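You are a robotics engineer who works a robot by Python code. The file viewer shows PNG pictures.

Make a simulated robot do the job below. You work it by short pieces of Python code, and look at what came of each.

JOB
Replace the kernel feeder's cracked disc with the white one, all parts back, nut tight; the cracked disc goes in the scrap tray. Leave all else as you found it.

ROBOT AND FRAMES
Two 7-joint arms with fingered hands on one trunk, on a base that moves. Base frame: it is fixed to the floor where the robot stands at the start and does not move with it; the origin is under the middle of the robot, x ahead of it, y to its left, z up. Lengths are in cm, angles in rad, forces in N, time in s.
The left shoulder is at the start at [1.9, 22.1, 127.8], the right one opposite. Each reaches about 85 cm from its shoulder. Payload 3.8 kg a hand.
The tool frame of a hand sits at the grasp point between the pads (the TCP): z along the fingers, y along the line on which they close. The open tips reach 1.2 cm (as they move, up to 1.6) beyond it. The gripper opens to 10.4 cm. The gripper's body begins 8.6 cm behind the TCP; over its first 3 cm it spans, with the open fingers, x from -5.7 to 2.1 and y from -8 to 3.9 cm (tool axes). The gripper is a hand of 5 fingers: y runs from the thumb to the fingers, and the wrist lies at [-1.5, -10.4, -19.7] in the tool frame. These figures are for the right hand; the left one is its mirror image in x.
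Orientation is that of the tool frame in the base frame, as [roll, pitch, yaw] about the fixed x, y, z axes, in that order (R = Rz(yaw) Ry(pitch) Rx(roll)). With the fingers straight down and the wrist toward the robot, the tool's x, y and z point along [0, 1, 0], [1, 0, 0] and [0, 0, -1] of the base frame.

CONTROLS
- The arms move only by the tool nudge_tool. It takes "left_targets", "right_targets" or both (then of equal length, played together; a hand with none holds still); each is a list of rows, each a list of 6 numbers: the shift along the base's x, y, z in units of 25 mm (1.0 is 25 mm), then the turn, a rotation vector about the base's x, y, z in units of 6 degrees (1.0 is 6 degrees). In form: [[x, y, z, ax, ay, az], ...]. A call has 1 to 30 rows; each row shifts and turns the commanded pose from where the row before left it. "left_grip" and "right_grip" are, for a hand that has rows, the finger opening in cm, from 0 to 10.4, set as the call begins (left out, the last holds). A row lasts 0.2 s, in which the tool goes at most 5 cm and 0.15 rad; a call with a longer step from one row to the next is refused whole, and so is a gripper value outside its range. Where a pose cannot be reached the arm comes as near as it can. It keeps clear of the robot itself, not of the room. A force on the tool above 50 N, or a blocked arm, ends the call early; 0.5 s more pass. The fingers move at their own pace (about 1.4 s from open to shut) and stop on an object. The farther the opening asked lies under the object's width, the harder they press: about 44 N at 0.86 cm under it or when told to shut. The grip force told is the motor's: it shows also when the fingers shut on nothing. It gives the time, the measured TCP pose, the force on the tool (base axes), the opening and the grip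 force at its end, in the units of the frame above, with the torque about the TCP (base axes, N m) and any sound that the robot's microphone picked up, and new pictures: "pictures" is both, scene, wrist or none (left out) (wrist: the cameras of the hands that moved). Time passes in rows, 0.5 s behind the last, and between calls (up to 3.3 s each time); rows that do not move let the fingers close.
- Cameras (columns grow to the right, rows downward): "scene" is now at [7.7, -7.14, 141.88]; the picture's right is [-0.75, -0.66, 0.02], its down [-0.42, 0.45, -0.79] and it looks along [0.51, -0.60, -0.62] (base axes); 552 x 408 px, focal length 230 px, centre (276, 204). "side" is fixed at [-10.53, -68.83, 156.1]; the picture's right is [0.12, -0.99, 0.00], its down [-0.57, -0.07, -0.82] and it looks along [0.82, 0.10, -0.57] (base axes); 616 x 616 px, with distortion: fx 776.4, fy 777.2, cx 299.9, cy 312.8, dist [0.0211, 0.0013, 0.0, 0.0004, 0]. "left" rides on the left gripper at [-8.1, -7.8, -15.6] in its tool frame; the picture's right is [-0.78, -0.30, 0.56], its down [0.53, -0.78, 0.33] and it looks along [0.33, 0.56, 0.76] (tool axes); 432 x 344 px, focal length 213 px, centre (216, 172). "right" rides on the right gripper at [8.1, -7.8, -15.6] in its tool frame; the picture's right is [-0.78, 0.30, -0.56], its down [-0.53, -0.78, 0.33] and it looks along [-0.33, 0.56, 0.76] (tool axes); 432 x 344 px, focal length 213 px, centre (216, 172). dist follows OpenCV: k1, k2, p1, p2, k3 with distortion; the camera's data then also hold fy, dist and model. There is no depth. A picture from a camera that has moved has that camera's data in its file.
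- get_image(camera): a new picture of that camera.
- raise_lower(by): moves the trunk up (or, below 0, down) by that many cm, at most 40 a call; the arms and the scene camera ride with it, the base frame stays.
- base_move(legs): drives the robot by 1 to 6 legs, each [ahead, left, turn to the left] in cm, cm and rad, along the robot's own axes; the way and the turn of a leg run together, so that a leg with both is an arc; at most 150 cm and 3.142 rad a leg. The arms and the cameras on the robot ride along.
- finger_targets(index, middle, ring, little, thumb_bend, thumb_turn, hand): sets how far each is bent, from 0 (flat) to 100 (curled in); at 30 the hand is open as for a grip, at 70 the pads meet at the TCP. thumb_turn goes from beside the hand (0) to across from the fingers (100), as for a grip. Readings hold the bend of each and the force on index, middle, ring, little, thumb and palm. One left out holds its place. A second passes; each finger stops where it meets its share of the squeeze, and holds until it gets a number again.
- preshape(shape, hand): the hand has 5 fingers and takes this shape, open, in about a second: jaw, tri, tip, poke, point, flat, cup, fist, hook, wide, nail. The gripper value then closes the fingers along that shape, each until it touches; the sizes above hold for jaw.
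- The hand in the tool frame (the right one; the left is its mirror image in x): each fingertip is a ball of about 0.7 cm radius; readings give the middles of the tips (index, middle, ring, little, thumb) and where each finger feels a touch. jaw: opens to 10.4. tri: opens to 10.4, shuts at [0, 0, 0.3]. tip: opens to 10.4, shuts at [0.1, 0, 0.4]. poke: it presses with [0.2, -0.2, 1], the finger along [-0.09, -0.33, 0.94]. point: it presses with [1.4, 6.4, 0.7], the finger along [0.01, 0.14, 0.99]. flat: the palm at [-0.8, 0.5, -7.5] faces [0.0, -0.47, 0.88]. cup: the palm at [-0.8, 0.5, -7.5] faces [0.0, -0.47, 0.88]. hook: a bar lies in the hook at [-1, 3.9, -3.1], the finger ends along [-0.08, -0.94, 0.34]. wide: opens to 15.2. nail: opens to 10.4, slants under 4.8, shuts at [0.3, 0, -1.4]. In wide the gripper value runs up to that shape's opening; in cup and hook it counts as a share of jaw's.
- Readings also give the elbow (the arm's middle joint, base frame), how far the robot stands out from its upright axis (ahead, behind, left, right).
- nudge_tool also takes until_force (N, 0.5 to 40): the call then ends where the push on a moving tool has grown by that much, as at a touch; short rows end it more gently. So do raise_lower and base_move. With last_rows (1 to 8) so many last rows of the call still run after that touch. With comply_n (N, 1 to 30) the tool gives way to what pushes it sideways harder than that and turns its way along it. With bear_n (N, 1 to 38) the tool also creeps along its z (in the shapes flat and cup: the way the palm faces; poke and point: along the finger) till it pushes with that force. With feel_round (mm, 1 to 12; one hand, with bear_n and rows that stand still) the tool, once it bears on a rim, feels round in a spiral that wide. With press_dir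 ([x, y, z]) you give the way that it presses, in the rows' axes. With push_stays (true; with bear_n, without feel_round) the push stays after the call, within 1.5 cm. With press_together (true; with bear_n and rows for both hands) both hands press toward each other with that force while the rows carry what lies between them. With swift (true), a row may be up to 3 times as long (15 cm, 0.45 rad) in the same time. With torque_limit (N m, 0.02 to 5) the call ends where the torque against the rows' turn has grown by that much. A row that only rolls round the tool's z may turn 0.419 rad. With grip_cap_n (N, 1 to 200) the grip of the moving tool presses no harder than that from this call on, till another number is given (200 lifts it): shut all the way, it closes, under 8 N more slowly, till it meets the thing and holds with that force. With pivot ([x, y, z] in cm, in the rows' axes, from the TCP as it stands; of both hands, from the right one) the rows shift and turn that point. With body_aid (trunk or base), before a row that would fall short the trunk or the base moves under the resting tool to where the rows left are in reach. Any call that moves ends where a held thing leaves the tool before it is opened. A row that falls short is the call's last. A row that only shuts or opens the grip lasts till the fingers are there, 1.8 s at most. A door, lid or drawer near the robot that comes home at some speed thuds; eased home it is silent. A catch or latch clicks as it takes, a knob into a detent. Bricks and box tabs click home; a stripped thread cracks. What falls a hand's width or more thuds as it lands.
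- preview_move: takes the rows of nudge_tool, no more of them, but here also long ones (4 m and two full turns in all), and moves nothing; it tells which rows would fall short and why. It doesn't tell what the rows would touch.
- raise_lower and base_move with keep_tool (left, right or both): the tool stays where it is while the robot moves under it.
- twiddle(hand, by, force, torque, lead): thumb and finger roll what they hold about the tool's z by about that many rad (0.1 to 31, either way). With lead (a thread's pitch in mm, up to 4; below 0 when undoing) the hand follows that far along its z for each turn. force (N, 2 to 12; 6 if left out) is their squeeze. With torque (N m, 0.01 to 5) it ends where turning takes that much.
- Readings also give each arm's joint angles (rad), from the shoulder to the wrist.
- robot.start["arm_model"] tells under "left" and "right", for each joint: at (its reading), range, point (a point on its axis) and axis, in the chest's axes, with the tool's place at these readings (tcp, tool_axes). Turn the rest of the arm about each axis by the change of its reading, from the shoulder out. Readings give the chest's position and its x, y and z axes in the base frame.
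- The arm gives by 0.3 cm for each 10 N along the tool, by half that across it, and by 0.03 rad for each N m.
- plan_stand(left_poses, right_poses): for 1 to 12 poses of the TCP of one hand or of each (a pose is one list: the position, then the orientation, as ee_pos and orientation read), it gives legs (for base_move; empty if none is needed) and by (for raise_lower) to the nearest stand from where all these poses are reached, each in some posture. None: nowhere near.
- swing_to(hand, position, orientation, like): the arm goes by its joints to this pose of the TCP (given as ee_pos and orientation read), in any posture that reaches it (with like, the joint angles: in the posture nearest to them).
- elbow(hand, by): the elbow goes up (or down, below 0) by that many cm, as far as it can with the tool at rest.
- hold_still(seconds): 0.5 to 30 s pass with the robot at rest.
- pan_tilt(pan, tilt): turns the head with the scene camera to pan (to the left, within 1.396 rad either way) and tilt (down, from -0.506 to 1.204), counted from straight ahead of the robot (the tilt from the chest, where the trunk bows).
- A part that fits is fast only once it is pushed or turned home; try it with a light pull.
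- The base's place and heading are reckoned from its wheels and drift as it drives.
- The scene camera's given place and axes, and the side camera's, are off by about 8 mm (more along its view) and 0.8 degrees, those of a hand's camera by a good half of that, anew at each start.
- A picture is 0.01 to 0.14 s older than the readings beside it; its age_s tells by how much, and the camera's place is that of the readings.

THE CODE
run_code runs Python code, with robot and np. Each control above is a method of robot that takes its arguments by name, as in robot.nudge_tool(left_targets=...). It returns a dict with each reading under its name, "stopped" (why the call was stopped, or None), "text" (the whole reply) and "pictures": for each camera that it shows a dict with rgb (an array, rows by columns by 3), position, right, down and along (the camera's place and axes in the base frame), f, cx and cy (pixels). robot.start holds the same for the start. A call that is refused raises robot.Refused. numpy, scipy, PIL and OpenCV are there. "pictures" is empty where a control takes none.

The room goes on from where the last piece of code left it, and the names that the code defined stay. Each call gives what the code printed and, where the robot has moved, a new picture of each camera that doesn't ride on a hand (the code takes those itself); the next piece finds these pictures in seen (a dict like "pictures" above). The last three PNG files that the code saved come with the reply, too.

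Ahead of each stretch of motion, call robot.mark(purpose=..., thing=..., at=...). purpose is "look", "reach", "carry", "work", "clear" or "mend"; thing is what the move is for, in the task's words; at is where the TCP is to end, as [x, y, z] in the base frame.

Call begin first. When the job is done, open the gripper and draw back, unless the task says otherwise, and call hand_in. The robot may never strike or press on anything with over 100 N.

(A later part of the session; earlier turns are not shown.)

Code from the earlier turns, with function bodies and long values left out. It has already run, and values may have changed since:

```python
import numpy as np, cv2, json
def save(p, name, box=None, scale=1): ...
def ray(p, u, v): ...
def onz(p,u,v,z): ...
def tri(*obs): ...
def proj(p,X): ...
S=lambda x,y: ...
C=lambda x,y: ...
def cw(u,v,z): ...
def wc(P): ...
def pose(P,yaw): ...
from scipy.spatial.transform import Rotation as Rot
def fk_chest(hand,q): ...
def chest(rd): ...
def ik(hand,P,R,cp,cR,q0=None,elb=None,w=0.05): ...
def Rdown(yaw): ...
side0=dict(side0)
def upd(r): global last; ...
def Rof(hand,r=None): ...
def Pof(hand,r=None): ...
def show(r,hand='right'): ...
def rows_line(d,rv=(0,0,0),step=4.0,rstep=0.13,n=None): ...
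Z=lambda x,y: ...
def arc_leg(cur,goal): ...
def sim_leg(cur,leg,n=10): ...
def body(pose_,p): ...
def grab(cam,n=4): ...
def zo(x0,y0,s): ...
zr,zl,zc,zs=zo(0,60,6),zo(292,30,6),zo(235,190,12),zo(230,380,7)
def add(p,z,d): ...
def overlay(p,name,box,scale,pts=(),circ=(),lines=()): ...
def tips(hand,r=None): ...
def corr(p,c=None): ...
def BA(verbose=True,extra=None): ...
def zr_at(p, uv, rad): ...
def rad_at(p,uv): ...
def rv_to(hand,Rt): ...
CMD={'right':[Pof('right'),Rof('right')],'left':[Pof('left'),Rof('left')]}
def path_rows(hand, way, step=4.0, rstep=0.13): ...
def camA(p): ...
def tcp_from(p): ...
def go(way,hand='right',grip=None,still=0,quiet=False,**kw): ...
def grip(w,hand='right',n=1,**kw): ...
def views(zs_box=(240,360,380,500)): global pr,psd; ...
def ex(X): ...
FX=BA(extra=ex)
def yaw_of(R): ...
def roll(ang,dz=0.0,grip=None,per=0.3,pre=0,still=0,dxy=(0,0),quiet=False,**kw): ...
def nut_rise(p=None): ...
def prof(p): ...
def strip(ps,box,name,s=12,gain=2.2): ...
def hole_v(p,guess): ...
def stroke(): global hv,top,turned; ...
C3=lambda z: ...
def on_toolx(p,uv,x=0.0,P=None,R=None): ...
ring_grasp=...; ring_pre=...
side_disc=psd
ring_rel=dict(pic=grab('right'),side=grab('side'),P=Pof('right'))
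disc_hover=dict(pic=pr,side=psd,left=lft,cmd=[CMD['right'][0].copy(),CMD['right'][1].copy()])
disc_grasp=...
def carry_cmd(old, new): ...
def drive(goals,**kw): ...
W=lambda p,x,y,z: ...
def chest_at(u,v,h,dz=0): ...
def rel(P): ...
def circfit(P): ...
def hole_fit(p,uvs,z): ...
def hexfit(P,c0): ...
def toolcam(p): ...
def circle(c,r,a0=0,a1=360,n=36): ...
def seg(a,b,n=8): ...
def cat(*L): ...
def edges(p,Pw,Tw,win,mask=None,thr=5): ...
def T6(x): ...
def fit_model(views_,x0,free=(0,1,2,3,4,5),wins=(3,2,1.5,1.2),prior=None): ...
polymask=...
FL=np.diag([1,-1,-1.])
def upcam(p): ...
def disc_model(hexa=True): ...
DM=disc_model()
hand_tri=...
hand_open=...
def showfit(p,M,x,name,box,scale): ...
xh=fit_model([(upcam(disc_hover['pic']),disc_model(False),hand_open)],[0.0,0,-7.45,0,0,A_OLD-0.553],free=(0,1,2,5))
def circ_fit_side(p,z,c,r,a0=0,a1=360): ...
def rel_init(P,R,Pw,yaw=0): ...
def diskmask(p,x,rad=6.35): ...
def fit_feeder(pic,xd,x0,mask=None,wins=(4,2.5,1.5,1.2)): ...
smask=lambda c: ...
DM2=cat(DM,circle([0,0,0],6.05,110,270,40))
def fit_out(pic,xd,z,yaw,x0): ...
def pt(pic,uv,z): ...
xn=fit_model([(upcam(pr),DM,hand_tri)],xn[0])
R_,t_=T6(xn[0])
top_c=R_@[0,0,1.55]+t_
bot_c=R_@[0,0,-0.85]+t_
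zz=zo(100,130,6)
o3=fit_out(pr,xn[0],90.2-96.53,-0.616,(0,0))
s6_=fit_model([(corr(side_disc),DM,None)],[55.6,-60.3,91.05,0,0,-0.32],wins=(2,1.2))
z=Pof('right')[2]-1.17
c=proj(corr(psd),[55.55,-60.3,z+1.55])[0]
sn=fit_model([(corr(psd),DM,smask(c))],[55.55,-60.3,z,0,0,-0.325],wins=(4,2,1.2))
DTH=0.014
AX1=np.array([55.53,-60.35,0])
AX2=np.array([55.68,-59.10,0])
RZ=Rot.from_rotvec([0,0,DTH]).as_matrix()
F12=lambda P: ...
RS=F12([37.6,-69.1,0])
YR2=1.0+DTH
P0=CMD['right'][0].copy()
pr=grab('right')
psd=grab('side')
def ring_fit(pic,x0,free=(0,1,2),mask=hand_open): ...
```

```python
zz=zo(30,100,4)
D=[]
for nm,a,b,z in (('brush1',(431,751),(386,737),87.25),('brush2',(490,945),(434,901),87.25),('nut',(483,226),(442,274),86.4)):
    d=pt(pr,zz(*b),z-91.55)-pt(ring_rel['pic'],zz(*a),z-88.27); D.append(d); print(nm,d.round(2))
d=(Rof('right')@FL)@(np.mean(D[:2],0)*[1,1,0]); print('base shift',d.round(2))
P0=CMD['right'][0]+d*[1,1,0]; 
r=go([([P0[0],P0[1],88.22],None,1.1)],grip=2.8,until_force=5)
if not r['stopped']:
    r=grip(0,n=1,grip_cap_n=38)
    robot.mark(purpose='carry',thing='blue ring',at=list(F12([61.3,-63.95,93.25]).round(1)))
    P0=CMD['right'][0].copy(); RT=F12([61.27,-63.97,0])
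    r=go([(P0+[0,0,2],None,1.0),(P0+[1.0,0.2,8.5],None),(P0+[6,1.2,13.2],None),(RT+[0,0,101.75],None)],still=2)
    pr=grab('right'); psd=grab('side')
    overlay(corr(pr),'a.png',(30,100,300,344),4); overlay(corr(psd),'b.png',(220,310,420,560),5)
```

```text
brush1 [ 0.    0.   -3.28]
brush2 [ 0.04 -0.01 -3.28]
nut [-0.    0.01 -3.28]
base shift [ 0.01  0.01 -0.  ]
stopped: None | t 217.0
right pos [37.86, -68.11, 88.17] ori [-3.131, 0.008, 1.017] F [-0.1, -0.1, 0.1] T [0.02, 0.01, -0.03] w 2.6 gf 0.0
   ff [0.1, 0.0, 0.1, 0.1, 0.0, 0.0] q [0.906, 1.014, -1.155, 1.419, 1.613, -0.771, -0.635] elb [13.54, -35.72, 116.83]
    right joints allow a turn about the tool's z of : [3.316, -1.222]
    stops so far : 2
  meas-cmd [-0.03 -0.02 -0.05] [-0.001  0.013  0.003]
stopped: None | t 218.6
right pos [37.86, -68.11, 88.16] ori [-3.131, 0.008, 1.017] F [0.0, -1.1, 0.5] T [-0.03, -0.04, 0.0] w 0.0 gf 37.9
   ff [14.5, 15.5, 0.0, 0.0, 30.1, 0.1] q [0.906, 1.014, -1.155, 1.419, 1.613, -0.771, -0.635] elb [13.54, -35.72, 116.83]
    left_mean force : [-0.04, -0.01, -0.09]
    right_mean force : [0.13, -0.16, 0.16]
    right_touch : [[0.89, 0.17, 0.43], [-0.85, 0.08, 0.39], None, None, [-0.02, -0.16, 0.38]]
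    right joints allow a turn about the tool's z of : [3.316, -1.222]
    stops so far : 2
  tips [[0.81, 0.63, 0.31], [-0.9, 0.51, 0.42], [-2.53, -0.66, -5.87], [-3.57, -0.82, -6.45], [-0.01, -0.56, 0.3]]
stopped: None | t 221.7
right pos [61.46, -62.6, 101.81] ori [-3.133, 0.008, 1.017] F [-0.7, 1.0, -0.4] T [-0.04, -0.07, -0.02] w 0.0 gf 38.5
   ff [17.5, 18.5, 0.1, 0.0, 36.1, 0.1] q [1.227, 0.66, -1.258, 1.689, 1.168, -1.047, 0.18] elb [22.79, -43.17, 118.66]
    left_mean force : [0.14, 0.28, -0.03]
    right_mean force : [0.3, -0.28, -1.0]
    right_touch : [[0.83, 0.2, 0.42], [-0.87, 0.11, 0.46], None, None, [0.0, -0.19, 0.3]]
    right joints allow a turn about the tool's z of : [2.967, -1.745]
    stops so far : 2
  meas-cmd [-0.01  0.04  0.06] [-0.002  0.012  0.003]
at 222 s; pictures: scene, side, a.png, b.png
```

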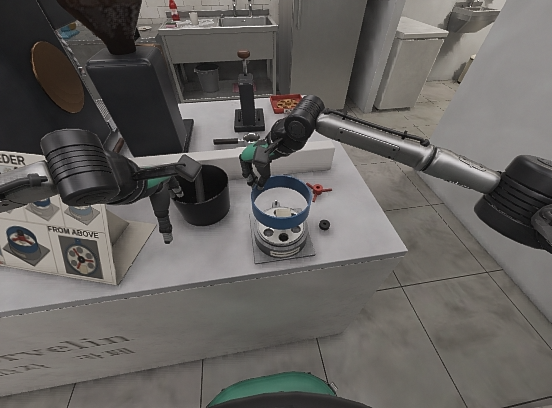

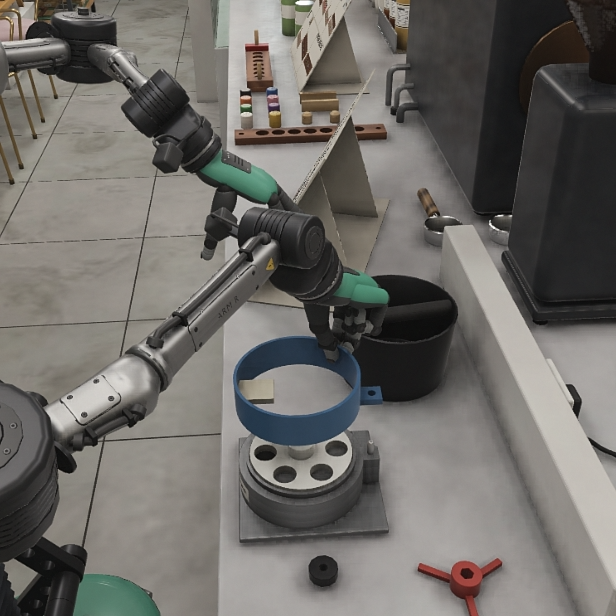

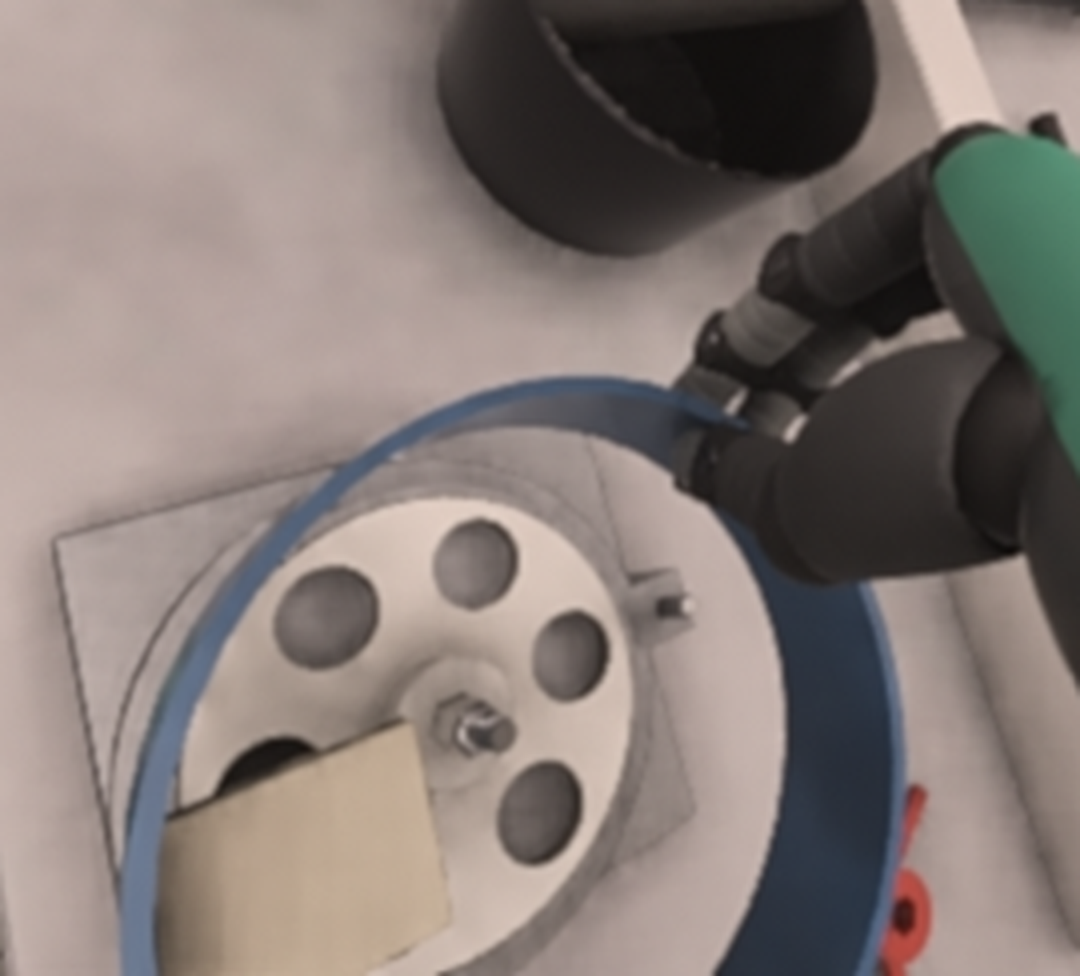

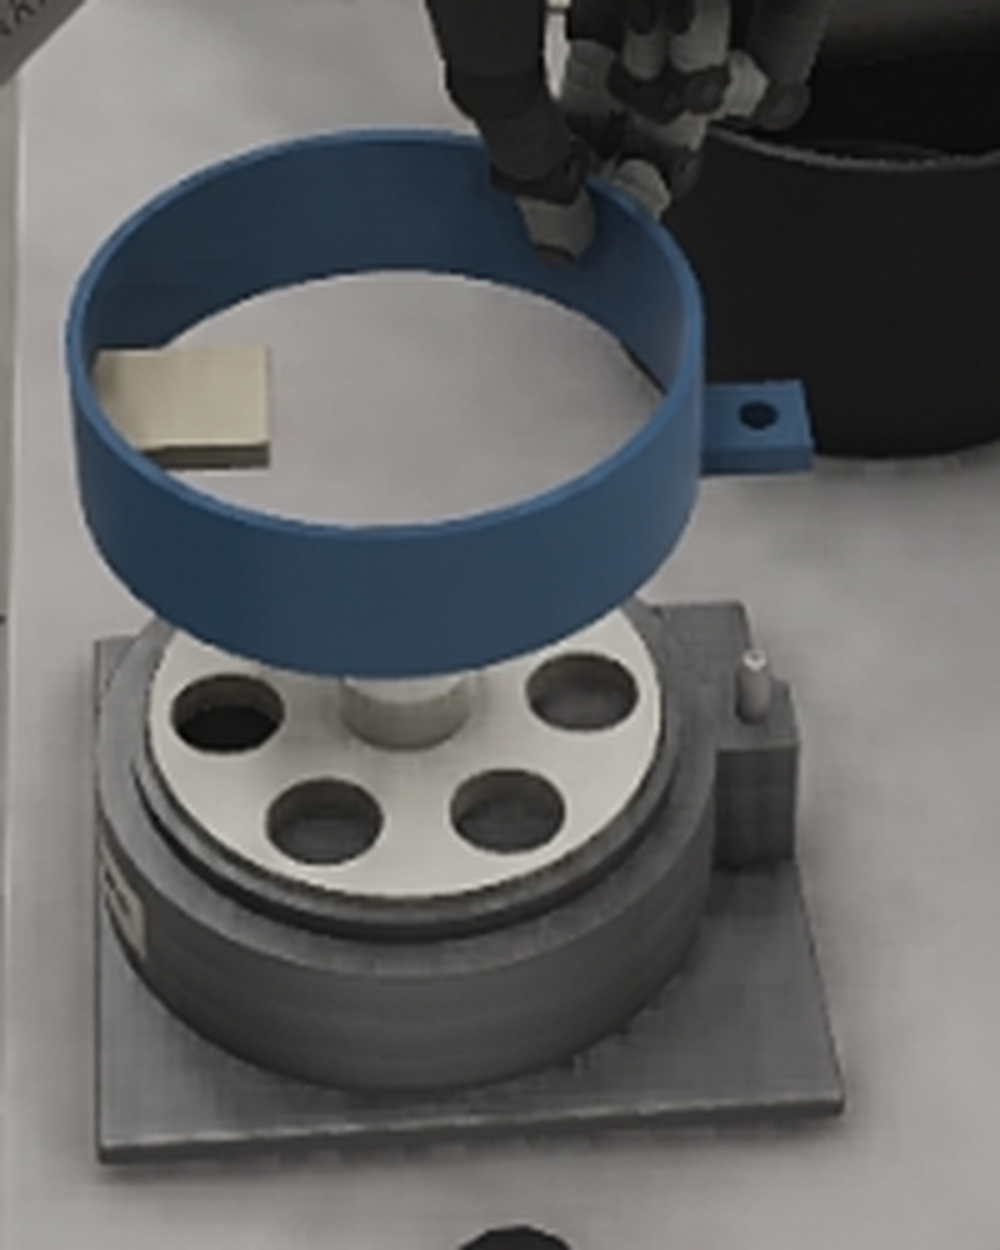

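```python
s0=corr(side0); ZR=94.1
b1=onz(s0,*zs(342,532),92.2); b2=onz(s0,*zs(332,392),92.2); b3=onz(s0,*zs(150,541),92.2); b4=onz(s0,*zs(115,398),92.2)
t1=onz(s0,*zs(1056,520),90.85); t2=onz(s0,*zs(1042,428),90.85); t3=onz(s0,*zs(925,526),90.85); t4=onz(s0,*zs(925,431),90.85)
C0=np.array([55.55,-60.30,ZR]); q=lambda P:P-C0
print([x.round(2) for x in (q(b1),q(b2),q(b3),q(b4),q(t1),q(t2),q(t3),q(t4),q(FX['pin']))])
BR=cat(seg(q(b1),q(b2),10),seg(q(b1),q(b1)+0.75*(b3-b1),8),seg(q(b2),q(b2)+0.75*(b4-b2),8))
TAB=cat(seg(q(t1),q(t2),6),seg(q(t2),q(t4),5))
HOLE=q(FX['pin'])*[1,1,0]+[0,0,90.85-ZR]
RO,RI=6.98,6.66
RS_side=cat(circle([0,0,0],RO,-95,110,50),circle([0,0,0],RI,130,250,30),circle([0,0,-4.05],RO,125,255,30),BR,TAB)
RS_wrist=cat(circle([0,0,0],RI,-20,110,40),circle([0,0,0],RO,170,260,24),BR)
def cam_on_disc(pic,P1,R1,mask,verbose=True):
    # hand camera in the first stand's frame, refined on the disc's holes
    p=upcam(pic); x0=rel_init(P1,R1,[55.57,-60.30,91.07],-0.322)
    x,m,n,sd=fit_model([(p,disc_model(False),mask)],x0,free=(0,1,5),wins=(2.5,1.5,1.2))
    if verbose: print('  disc in tool',x.round(3),'init',x0.round(3),round(m,2),n)
    R,t=T6(x); Rw=Rot.from_rotvec([0,0,-0.322]).as_matrix()@R.T
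    c=dict(p); c['position']=Rw@(p['position']-t)+[55.57,-60.30,91.07]
    for k in ('right','down','along'): c[k]=Rw@p[k]
    return c,Rw@(-t)+[55.57,-60.30,91.07]
F21=lambda P: RZ.T@(np.array(P,float)-AX2)+AX1
def ring_now(pic,side,P1,R1,x0,tag='',hole=True):
    c,tcp=cam_on_disc(pic,P1,R1,hand_open)
    uv=proj(corr(side),tcp)[0]
    ms=polymask([(uv[0]-22,uv[1]-60),(uv[0]+45,uv[1]-60),(uv[0]+22,uv[1]+6),(uv[0]-14,uv[1]+8)])
    Ms=cat(RS_side,circle(HOLE,0.4,n=12)) if hole else RS_side
    x,m,n,sd=fit_model([(corr(side),Ms,ms),(c,RS_wrist,hand_tri)],x0,wins=(3.5,2.2,1.4,1.0))
    R,t=T6(x); print(tag,'ring',x.round(3),round(m,2),n,'hole',(R@HOLE+t).round(2),'tcp',tcp.round(2))
    return x,c,Ms
xr0,c0_,Ms=ring_now(ring_pre['pic'],ring_pre['side'],np.array([61.33,-63.92,93.25]),Rdown(1.0),[*C0,0,0,0],'seated',False)
xr1,c1_,Ms=ring_now(ring_grasp['pic'],ring_grasp['side'],np.array([61.33,-63.92,93.25]),Rdown(1.0),[55.4,-60.28,ZR,0,0,0.02],'gripped',False)
xr,c_,Ms=ring_now(pr,psd,F21(CMD['right'][0]),RZ.T@Rof('right'),[55.6,-60.1,102.6,0,0,-0.035],'now')
showfit(corr(psd),Ms,xr,'b.png',(220,320,400,470),6); showfit(c_,RS_wrist,xr,'a.png',(30,160,300,344),4)
showfit(corr(ring_pre['side']),RS_side,xr0,'c.png',(220,380,400,530),6)
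```

```text
[array([-2.22,  2.23, -1.9 ]), array([ 1.01,  2.9 , -1.9 ]), array([-2.79,  5.31, -1.9 ]), array([ 0.43,  6.51, -1.9 ]), array([ 0.81, -9.32, -3.25]), array([ 2.97, -8.98, -3.25]), array([ 0.41, -7.16, -3.25]), array([ 2.66, -7.01, -3.25]), array([ 1.61, -8.14, -2.13])]
  disc in tool [-0.081  6.707 -2.18   0.     0.    -1.325] init [-0.066  6.803 -2.18   0.     0.    -1.322] 0.19 67
seated ring [ 5.5624e+01 -6.0328e+01  9.4064e+01  3.0000e-03  4.0000e-03  9.0000e-03] 0.21 166 hole [ 57.29 -68.45  90.78] tcp [ 61.27 -63.84  93.25]
  disc in tool [-0.074  6.739 -2.18   0.     0.    -1.326] init [-0.066  6.803 -2.18   0.     0.    -1.322] 0.25 69
gripped ring [ 5.5287e+01 -6.0314e+01  9.4218e+01 -3.0000e-03  5.0000e-03  1.8000e-02] 0.2 175 hole [ 57.03 -68.44  90.99] tcp [ 61.29 -63.86  93.25]
  disc in tool [-7.5000e-02  6.7030e+00 -1.0737e+01 -9.0000e-03 -8.0000e-03 -1.3310e+00] init [ 1.1400e-01  6.6870e+00 -1.0737e+01 -9.0000e-03 -8.0000e-03 -1.3250e+00] 0.08 93
now ring [ 5.56080e+01 -6.00360e+01  1.02594e+02 -1.60000e-02 -6.00000e-03
 -3.90000e-02] 0.26 199 hole [ 56.92 -68.29  99.48] tcp [ 61.4  -63.79 101.75]
at 222 s; pictures: b.png, a.png, c.png
```

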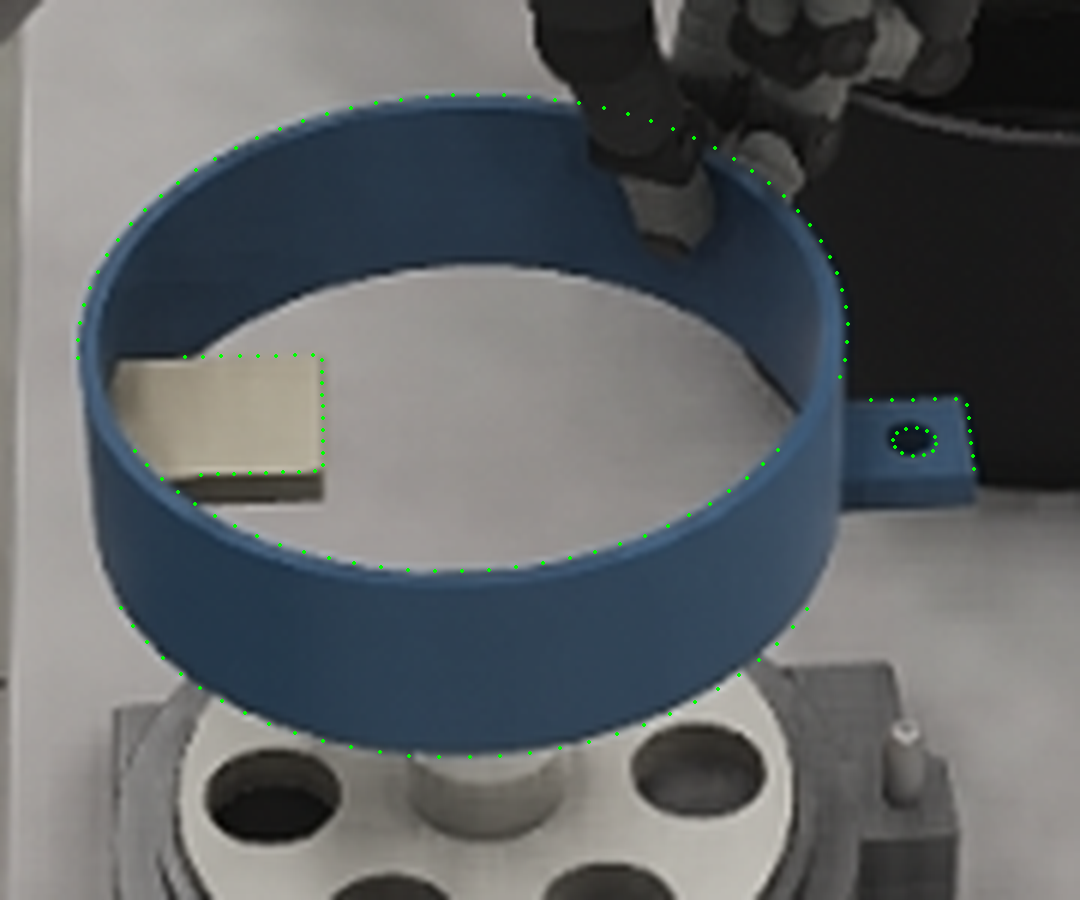

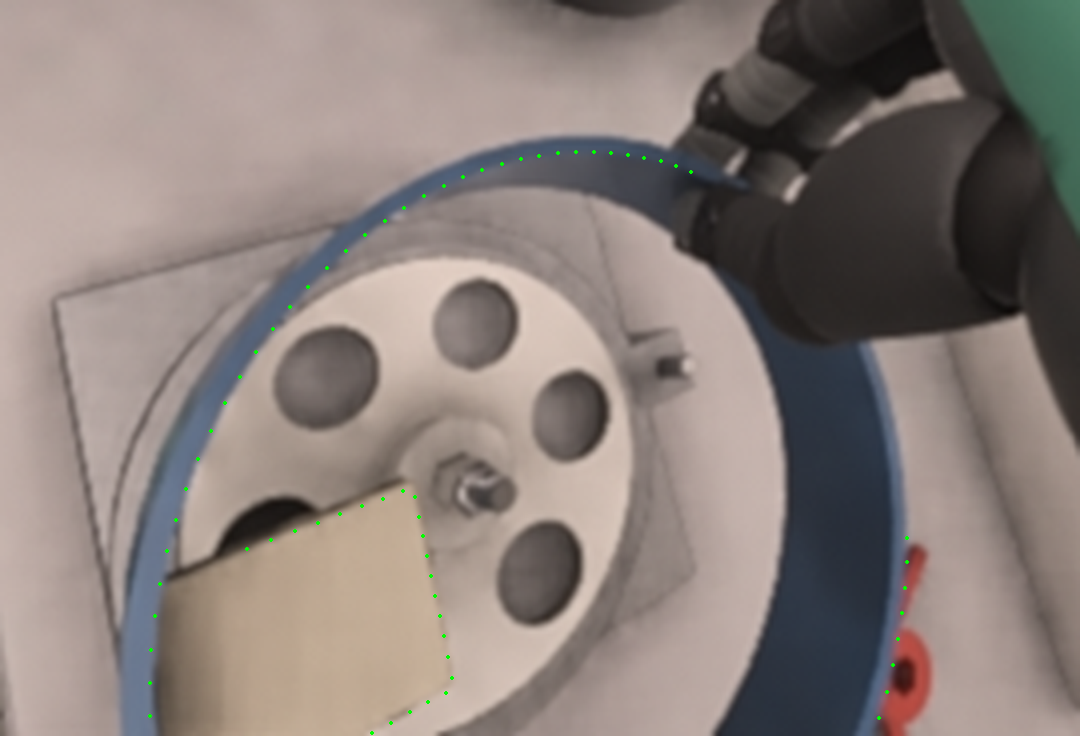

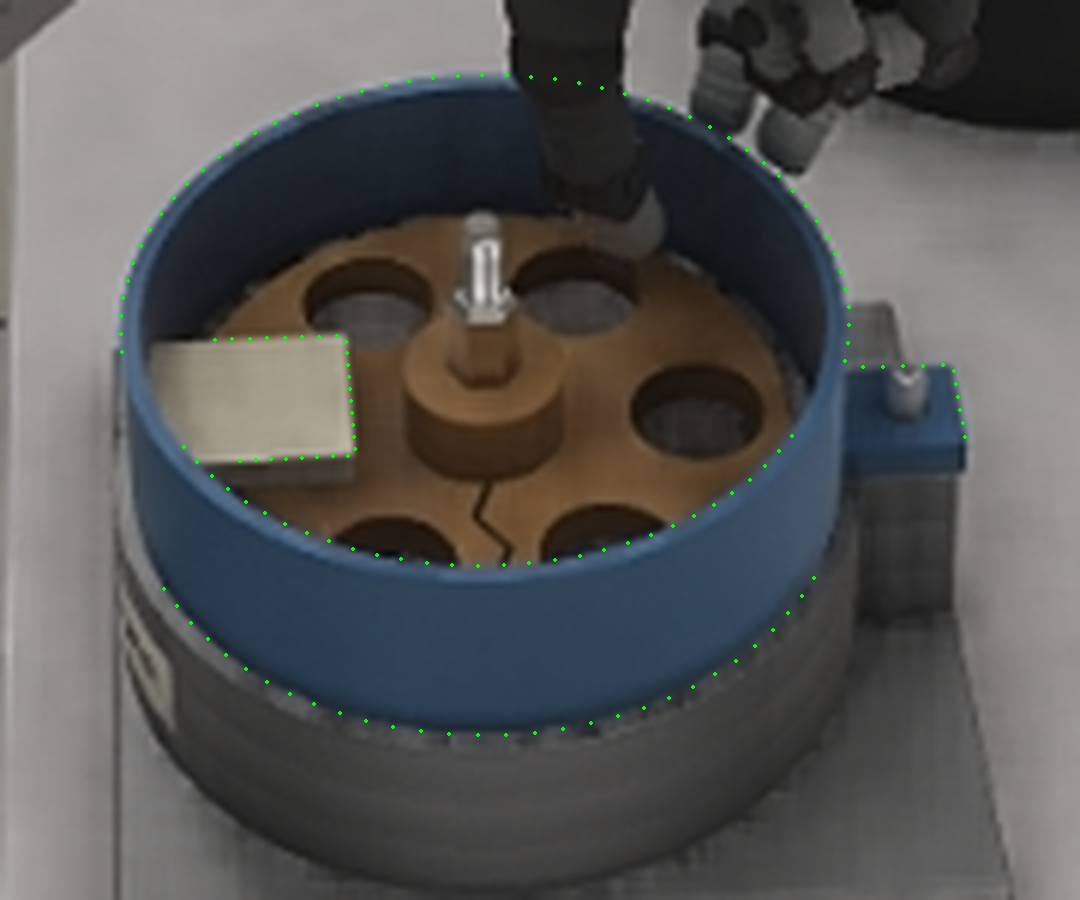

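```python
def corr_pose(xnow,xref,dz,tcp1,tilt=True):
    Rn,tn=T6(xnow); Rr,tr=T6(xref); Rc=Rr@Rn.T
    if not tilt: Rc=Rot.from_rotvec([0,0,xref[5]-xnow[5]]).as_matrix()
    new=Rc@(tcp1-tn)+tr+[0,0,dz]
    return CMD['right'][0]+RZ@(new-tcp1), RZ@Rc@RZ.T@CMD['right'][1]
xref=xr0.copy(); xref[0]-=0.03
Pt,Rt=corr_pose(xr,xref,2.5,np.array([61.4,-63.79,101.75])); print(Pt)
r=go([([Pt[0],Pt[1],99.5],Rt,1.2),(Pt,None,1.0)],until_force=3,still=2)
pr=grab('right'); psd=grab('side')
xr,c_,Ms=ring_now(pr,psd,F21(CMD['right'][0]),RZ.T@Rof('right'),xref+[0,0,2.5,0,0,0],'now')
showfit(corr(psd),Ms,xr,'b.png',(220,360,400,510),6); showfit(c_,RS_wrist,xr,'a.png',(30,160,300,344),4)
save(psd,'c.png',(350,415,390,465),20)
```

```text
[ 61.61987923 -62.62939907  95.59075516]
stopped: None | t 224.7
right pos [61.51, -62.64, 95.39] ori [-3.116, -0.004, 1.065] F [0.5, 0.2, -0.9] T [-0.03, -0.05, 0.01] w 0.0 gf 38.4
   ff [17.9, 19.4, 0.1, 0.1, 37.3, 0.1] q [1.136, 0.625, -1.29, 1.592, 1.159, -0.951, 0.068] elb [23.84, -42.42, 116.48]
    left_mean force : [-0.03, -0.01, 0.2]
    right_mean force : [0.1, 0.06, -1.56]
    right_touch : [[0.92, 0.15, 0.35], [-0.9, 0.08, 0.44], None, None, [-0.03, -0.16, 0.22]]
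    right joints allow a turn about the tool's z of : [2.793, -1.571]
    stops so far : 2
  meas-cmd [-0.11 -0.01 -0.2 ] [-0.003  0.009  0.003]
  disc in tool [ 1.120e-01  6.774e+00 -4.697e+00 -2.600e-02  4.000e-03 -1.379e+00] init [ 2.550e-01  6.778e+00 -4.697e+00 -2.600e-02  4.000e-03 -1.373e+00] 0.19 84
now ring [ 5.5496e+01 -6.0540e+01  9.6482e+01  2.1000e-02 -8.0000e-03  3.3000e-02] 0.23 195 hole [ 57.4  -68.55  93.07] tcp [ 61.51 -63.8   95.59]
at 225 s; pictures: scene, side, b.png, a.png, c.png
```

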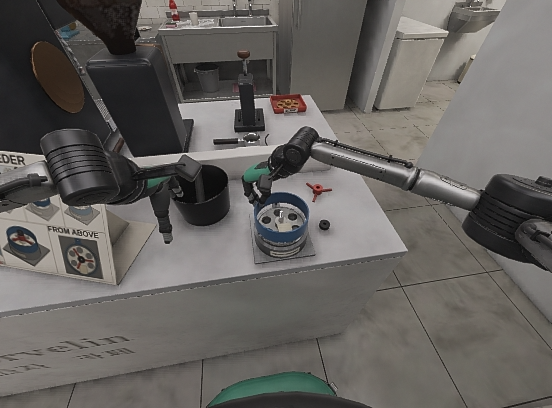

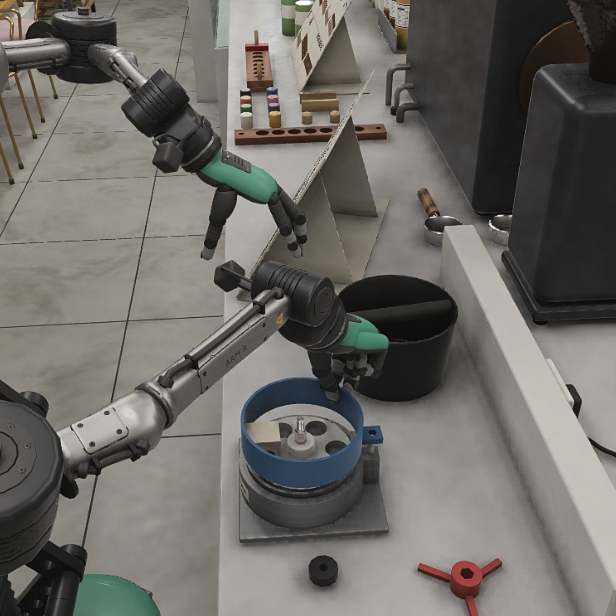

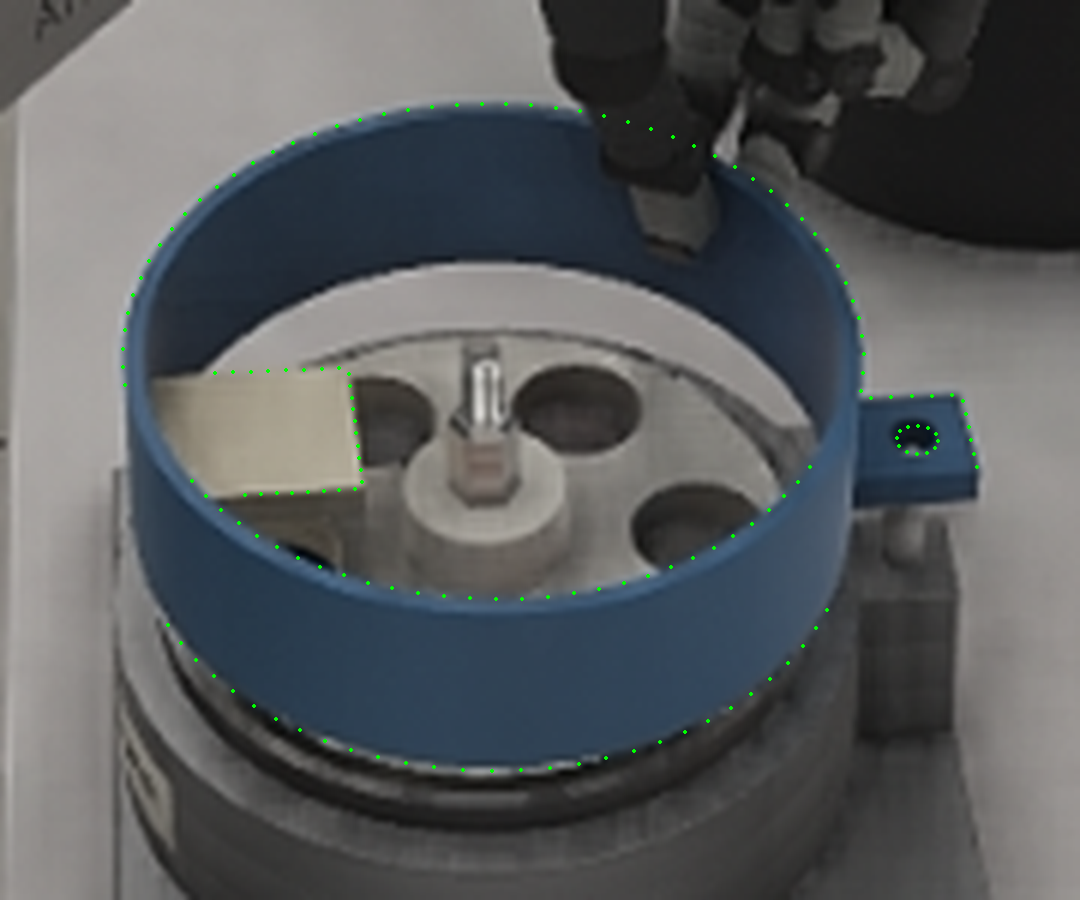

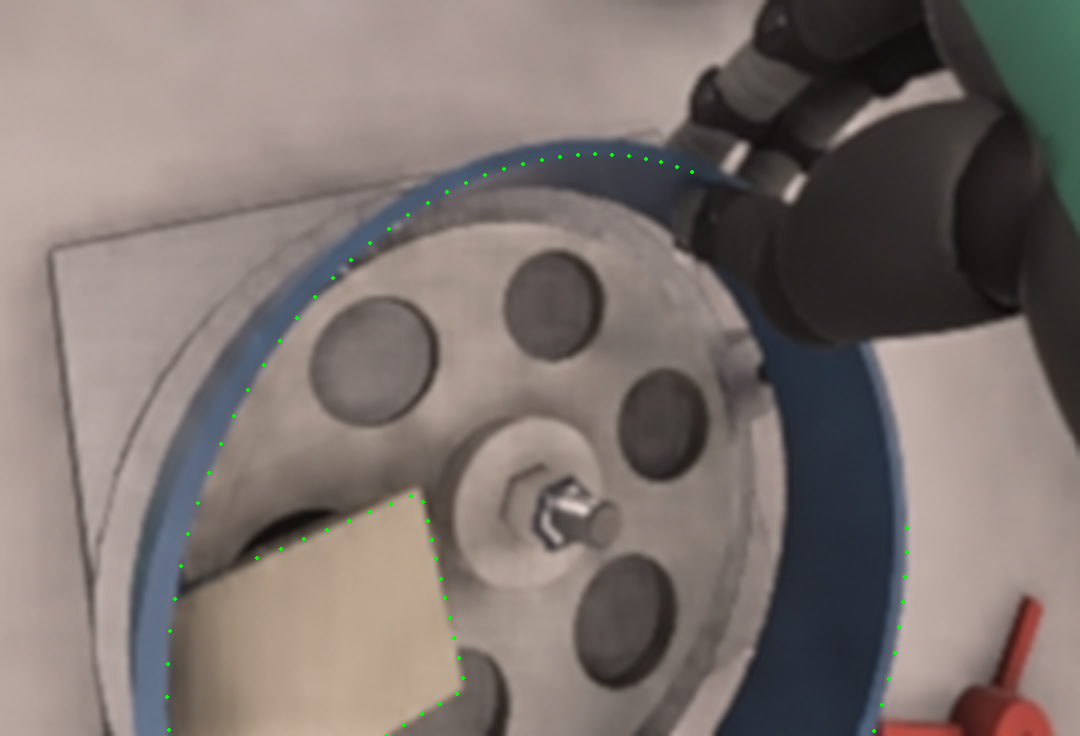

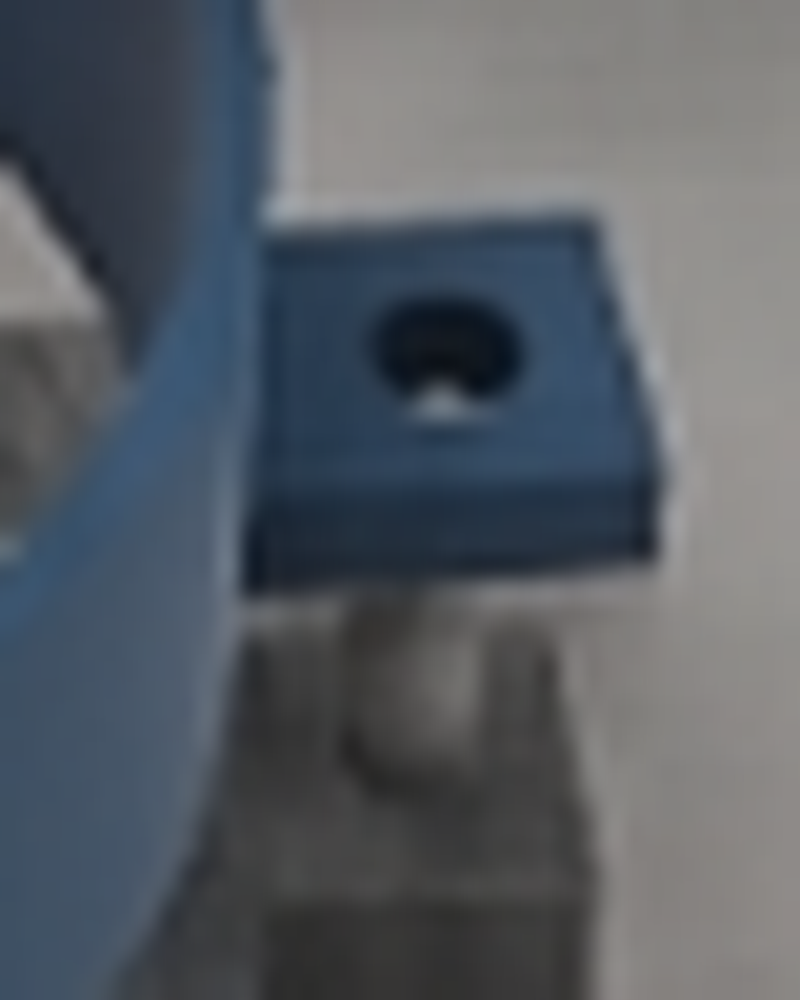

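```python
print(CMD['right'][0], xr, xref)
pr=grab('right'); psd=grab('side')
save(pr,'a.png',None,2) 
save(psd,'b.png',None,1)
```

```text
[ 61.61987923 -62.62939907  95.59075516] [ 5.54959198e+01 -6.05400839e+01  9.64815733e+01  2.14453530e-02
 -8.25056600e-03  3.30871831e-02] [ 5.55935428e+01 -6.03281180e+01  9.40637258e+01  3.06950534e-03
  4.39150639e-03  8.78528021e-03]
at 225 s; pictures: a.png, b.png
```

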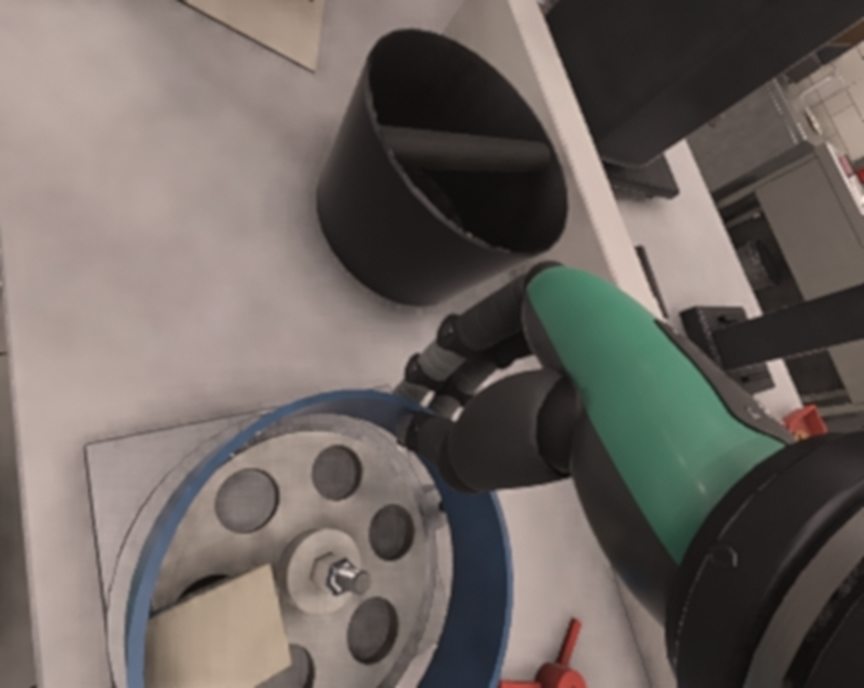

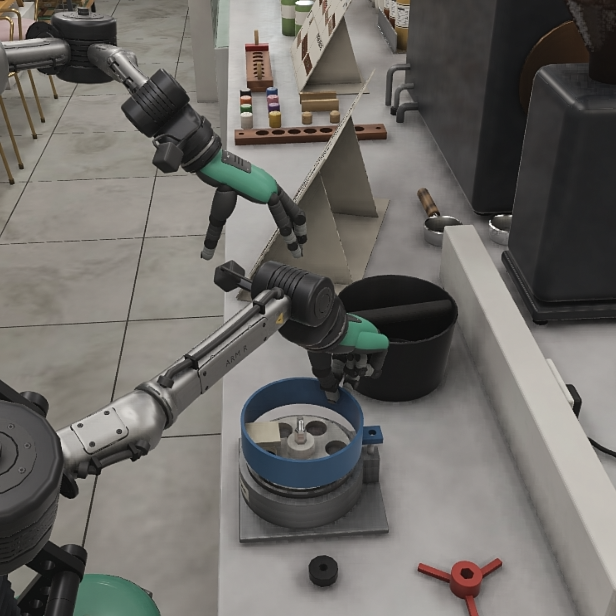

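```python
tcp1=np.array([61.51,-63.8,95.59])
Pt,Rt=corr_pose(xr,xref,2.2,tcp1)
print(Pt,Rot.from_matrix(Rt).as_euler('xyz'), Pt-CMD['right'][0])
Pseat,_=corr_pose(xr,xref,0,tcp1); print(Pseat)
robot.mark(purpose="carry",thing="blue ring back onto the feeder",at=[float(v) for v in Pseat])
r=go([(Pt,Rt,0.3,0.02)],still=2)
pr=grab('right'); psd=grab('side')
x0=xref.copy(); x0[2]+=2.2
xr2,c,Ms=ring_now(pr,psd,F21(CMD['right'][0]),RZ.T@Rof('right'),x0)
save(psd,'b.png',(220,340,400,540),5)
save(pr,'a.png',None,2)
```

```text
[ 61.62416616 -62.5785336   95.3569137 ] [-3.12116924  0.01163141  1.03786574] [ 0.00428693  0.05086547 -0.23384146]
[ 61.62416616 -62.5785336   93.1569137 ]
stopped: None | t 225.6
right pos [61.6, -62.62, 95.24] ori [-3.116, 0.02, 1.043] F [-0.5, -1.5, -0.8] T [0.01, -0.05, -0.03] w 0.0 gf 38.4
   ff [18.0, 19.4, 0.0, 0.0, 37.3, 0.0] q [1.134, 0.621, -1.3, 1.607, 1.103, -0.955, 0.12] elb [24.05, -42.38, 116.6]
    left_mean force : [0.13, 0.48, -0.06]
    right_mean force : [-0.41, -0.01, -0.71]
    right_touch : [[0.84, 0.23, 0.33], [-0.93, 0.04, 0.42], None, None, [0.01, -0.2, 0.19]]
    right joints allow a turn about the tool's z of : [2.793, -1.571]
    stops so far : 2
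  meas-cmd [-0.02 -0.04 -0.12] [-0.005  0.009  0.005]
  disc in tool [ 0.01   6.83  -4.459 -0.026 -0.02  -1.359] init [ 0.161  6.767 -4.459 -0.026 -0.02  -1.351] 0.18 79
 ring [ 5.5646e+01 -6.0366e+01  9.6250e+01  0.0000e+00  4.0000e-03  1.3000e-02] 0.25 194 hole [ 57.35 -68.49  92.99] tcp [ 61.59 -63.77  95.35]
at 226 s; pictures: scene, side, b.png, a.png
```

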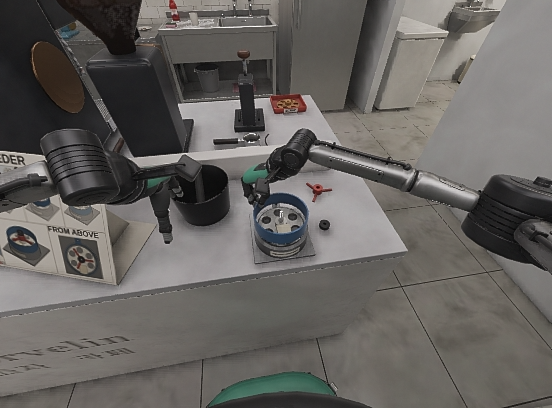

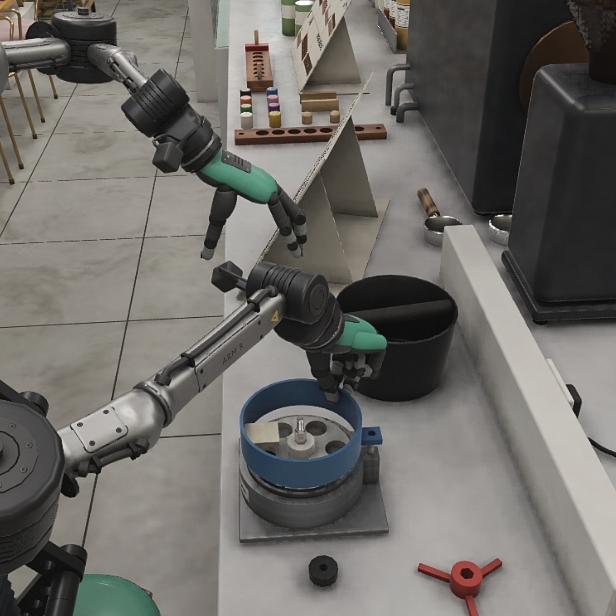

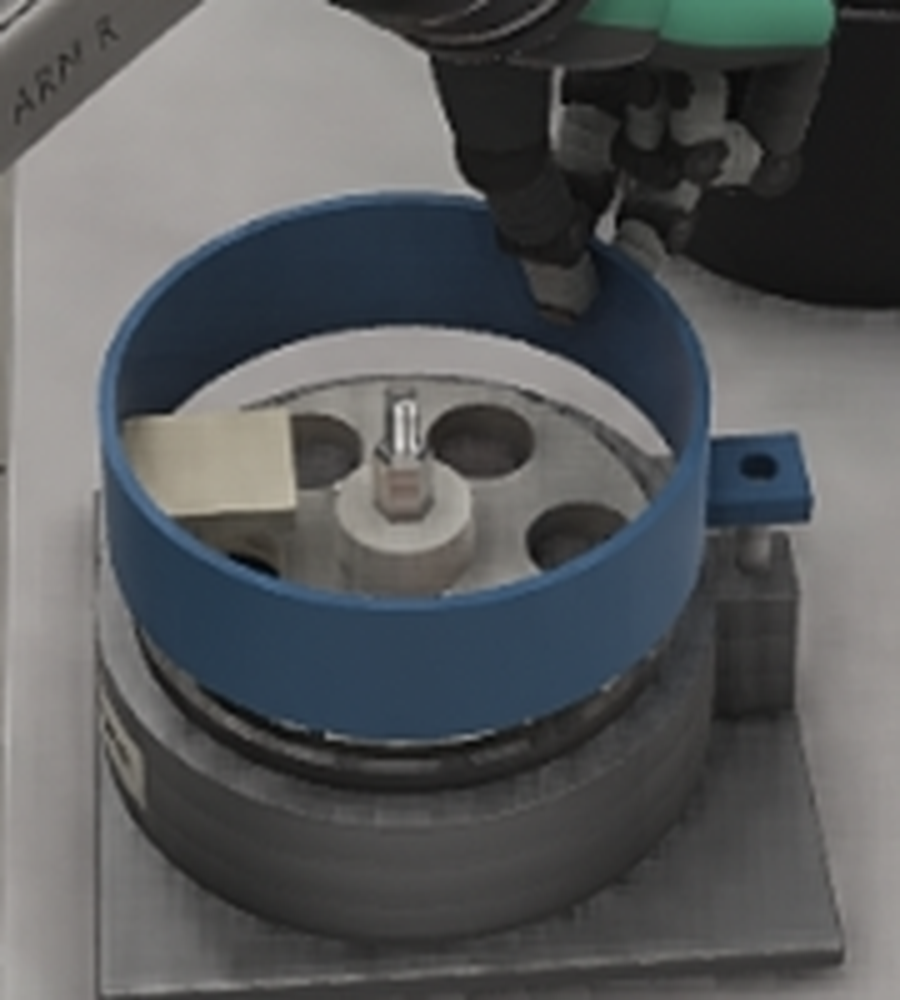

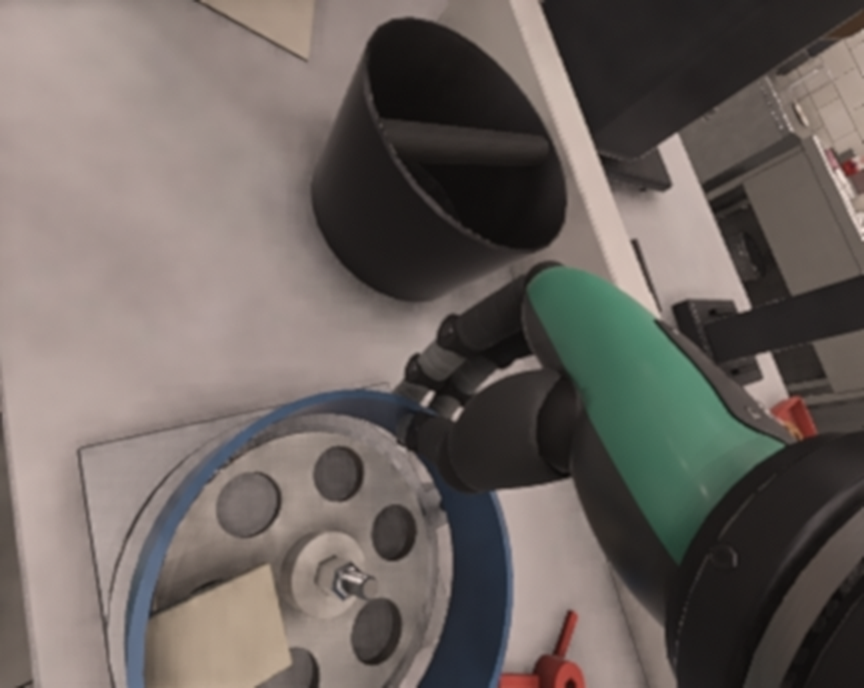

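```python
P0=CMD['right'][0].copy()
Pe=P0+np.array([-0.04,0.03,0]); Pe[2]=92.8
r=go([(np.array([Pe[0],Pe[1],P0[2]-0.3]),None,0.3),(Pe,None,0.3)],until_force=6)
pr=grab('right'); psd=grab('side')
xr3,c,Ms=ring_now(pr,psd,F21(CMD['right'][0]),RZ.T@Rof('right'),xref.copy())
print(xref.round(3))
save(psd,'b.png',(220,340,400,540),5)
save(side0,'a.png',(220,340,400,540),5)
```

```text
stopped: None | t 227.8
right pos [61.54, -62.54, 93.05] ori [-3.115, 0.021, 1.041] F [-0.3, -1.2, 2.3] T [-0.05, -0.03, -0.05] w 0.0 gf 37.9
   ff [18.5, 19.3, 0.0, 0.1, 38.1, 0.0] q [1.1, 0.614, -1.312, 1.583, 1.079, -0.915, 0.112] elb [24.01, -41.96, 115.75]
    right_touch : [[0.96, 0.21, 0.34], [-0.91, 0.12, 0.42], None, None, [0.02, -0.22, 0.24]]
    right joints allow a turn about the tool's z of : [2.793, -1.571]
    stops so far : 2
  meas-cmd [-0.04  0.01  0.25] [-0.005  0.01   0.003]
  disc in tool [ 0.102  6.83  -1.909 -0.027 -0.021 -1.356] init [ 0.092  6.781 -1.909 -0.027 -0.021 -1.349] 0.47 69
 ring [ 5.5801e+01 -6.0253e+01  9.3972e+01 -4.0000e-03  4.0000e-03  1.4000e-02] 0.15 181 hole [ 57.52 -68.39  90.75] tcp [ 61.45 -63.87  92.8 ]
[ 5.5594e+01 -6.0328e+01  9.4064e+01  3.0000e-03  4.0000e-03  9.0000e-03]
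at 228 s; pictures: scene, side, b.png, a.png
```

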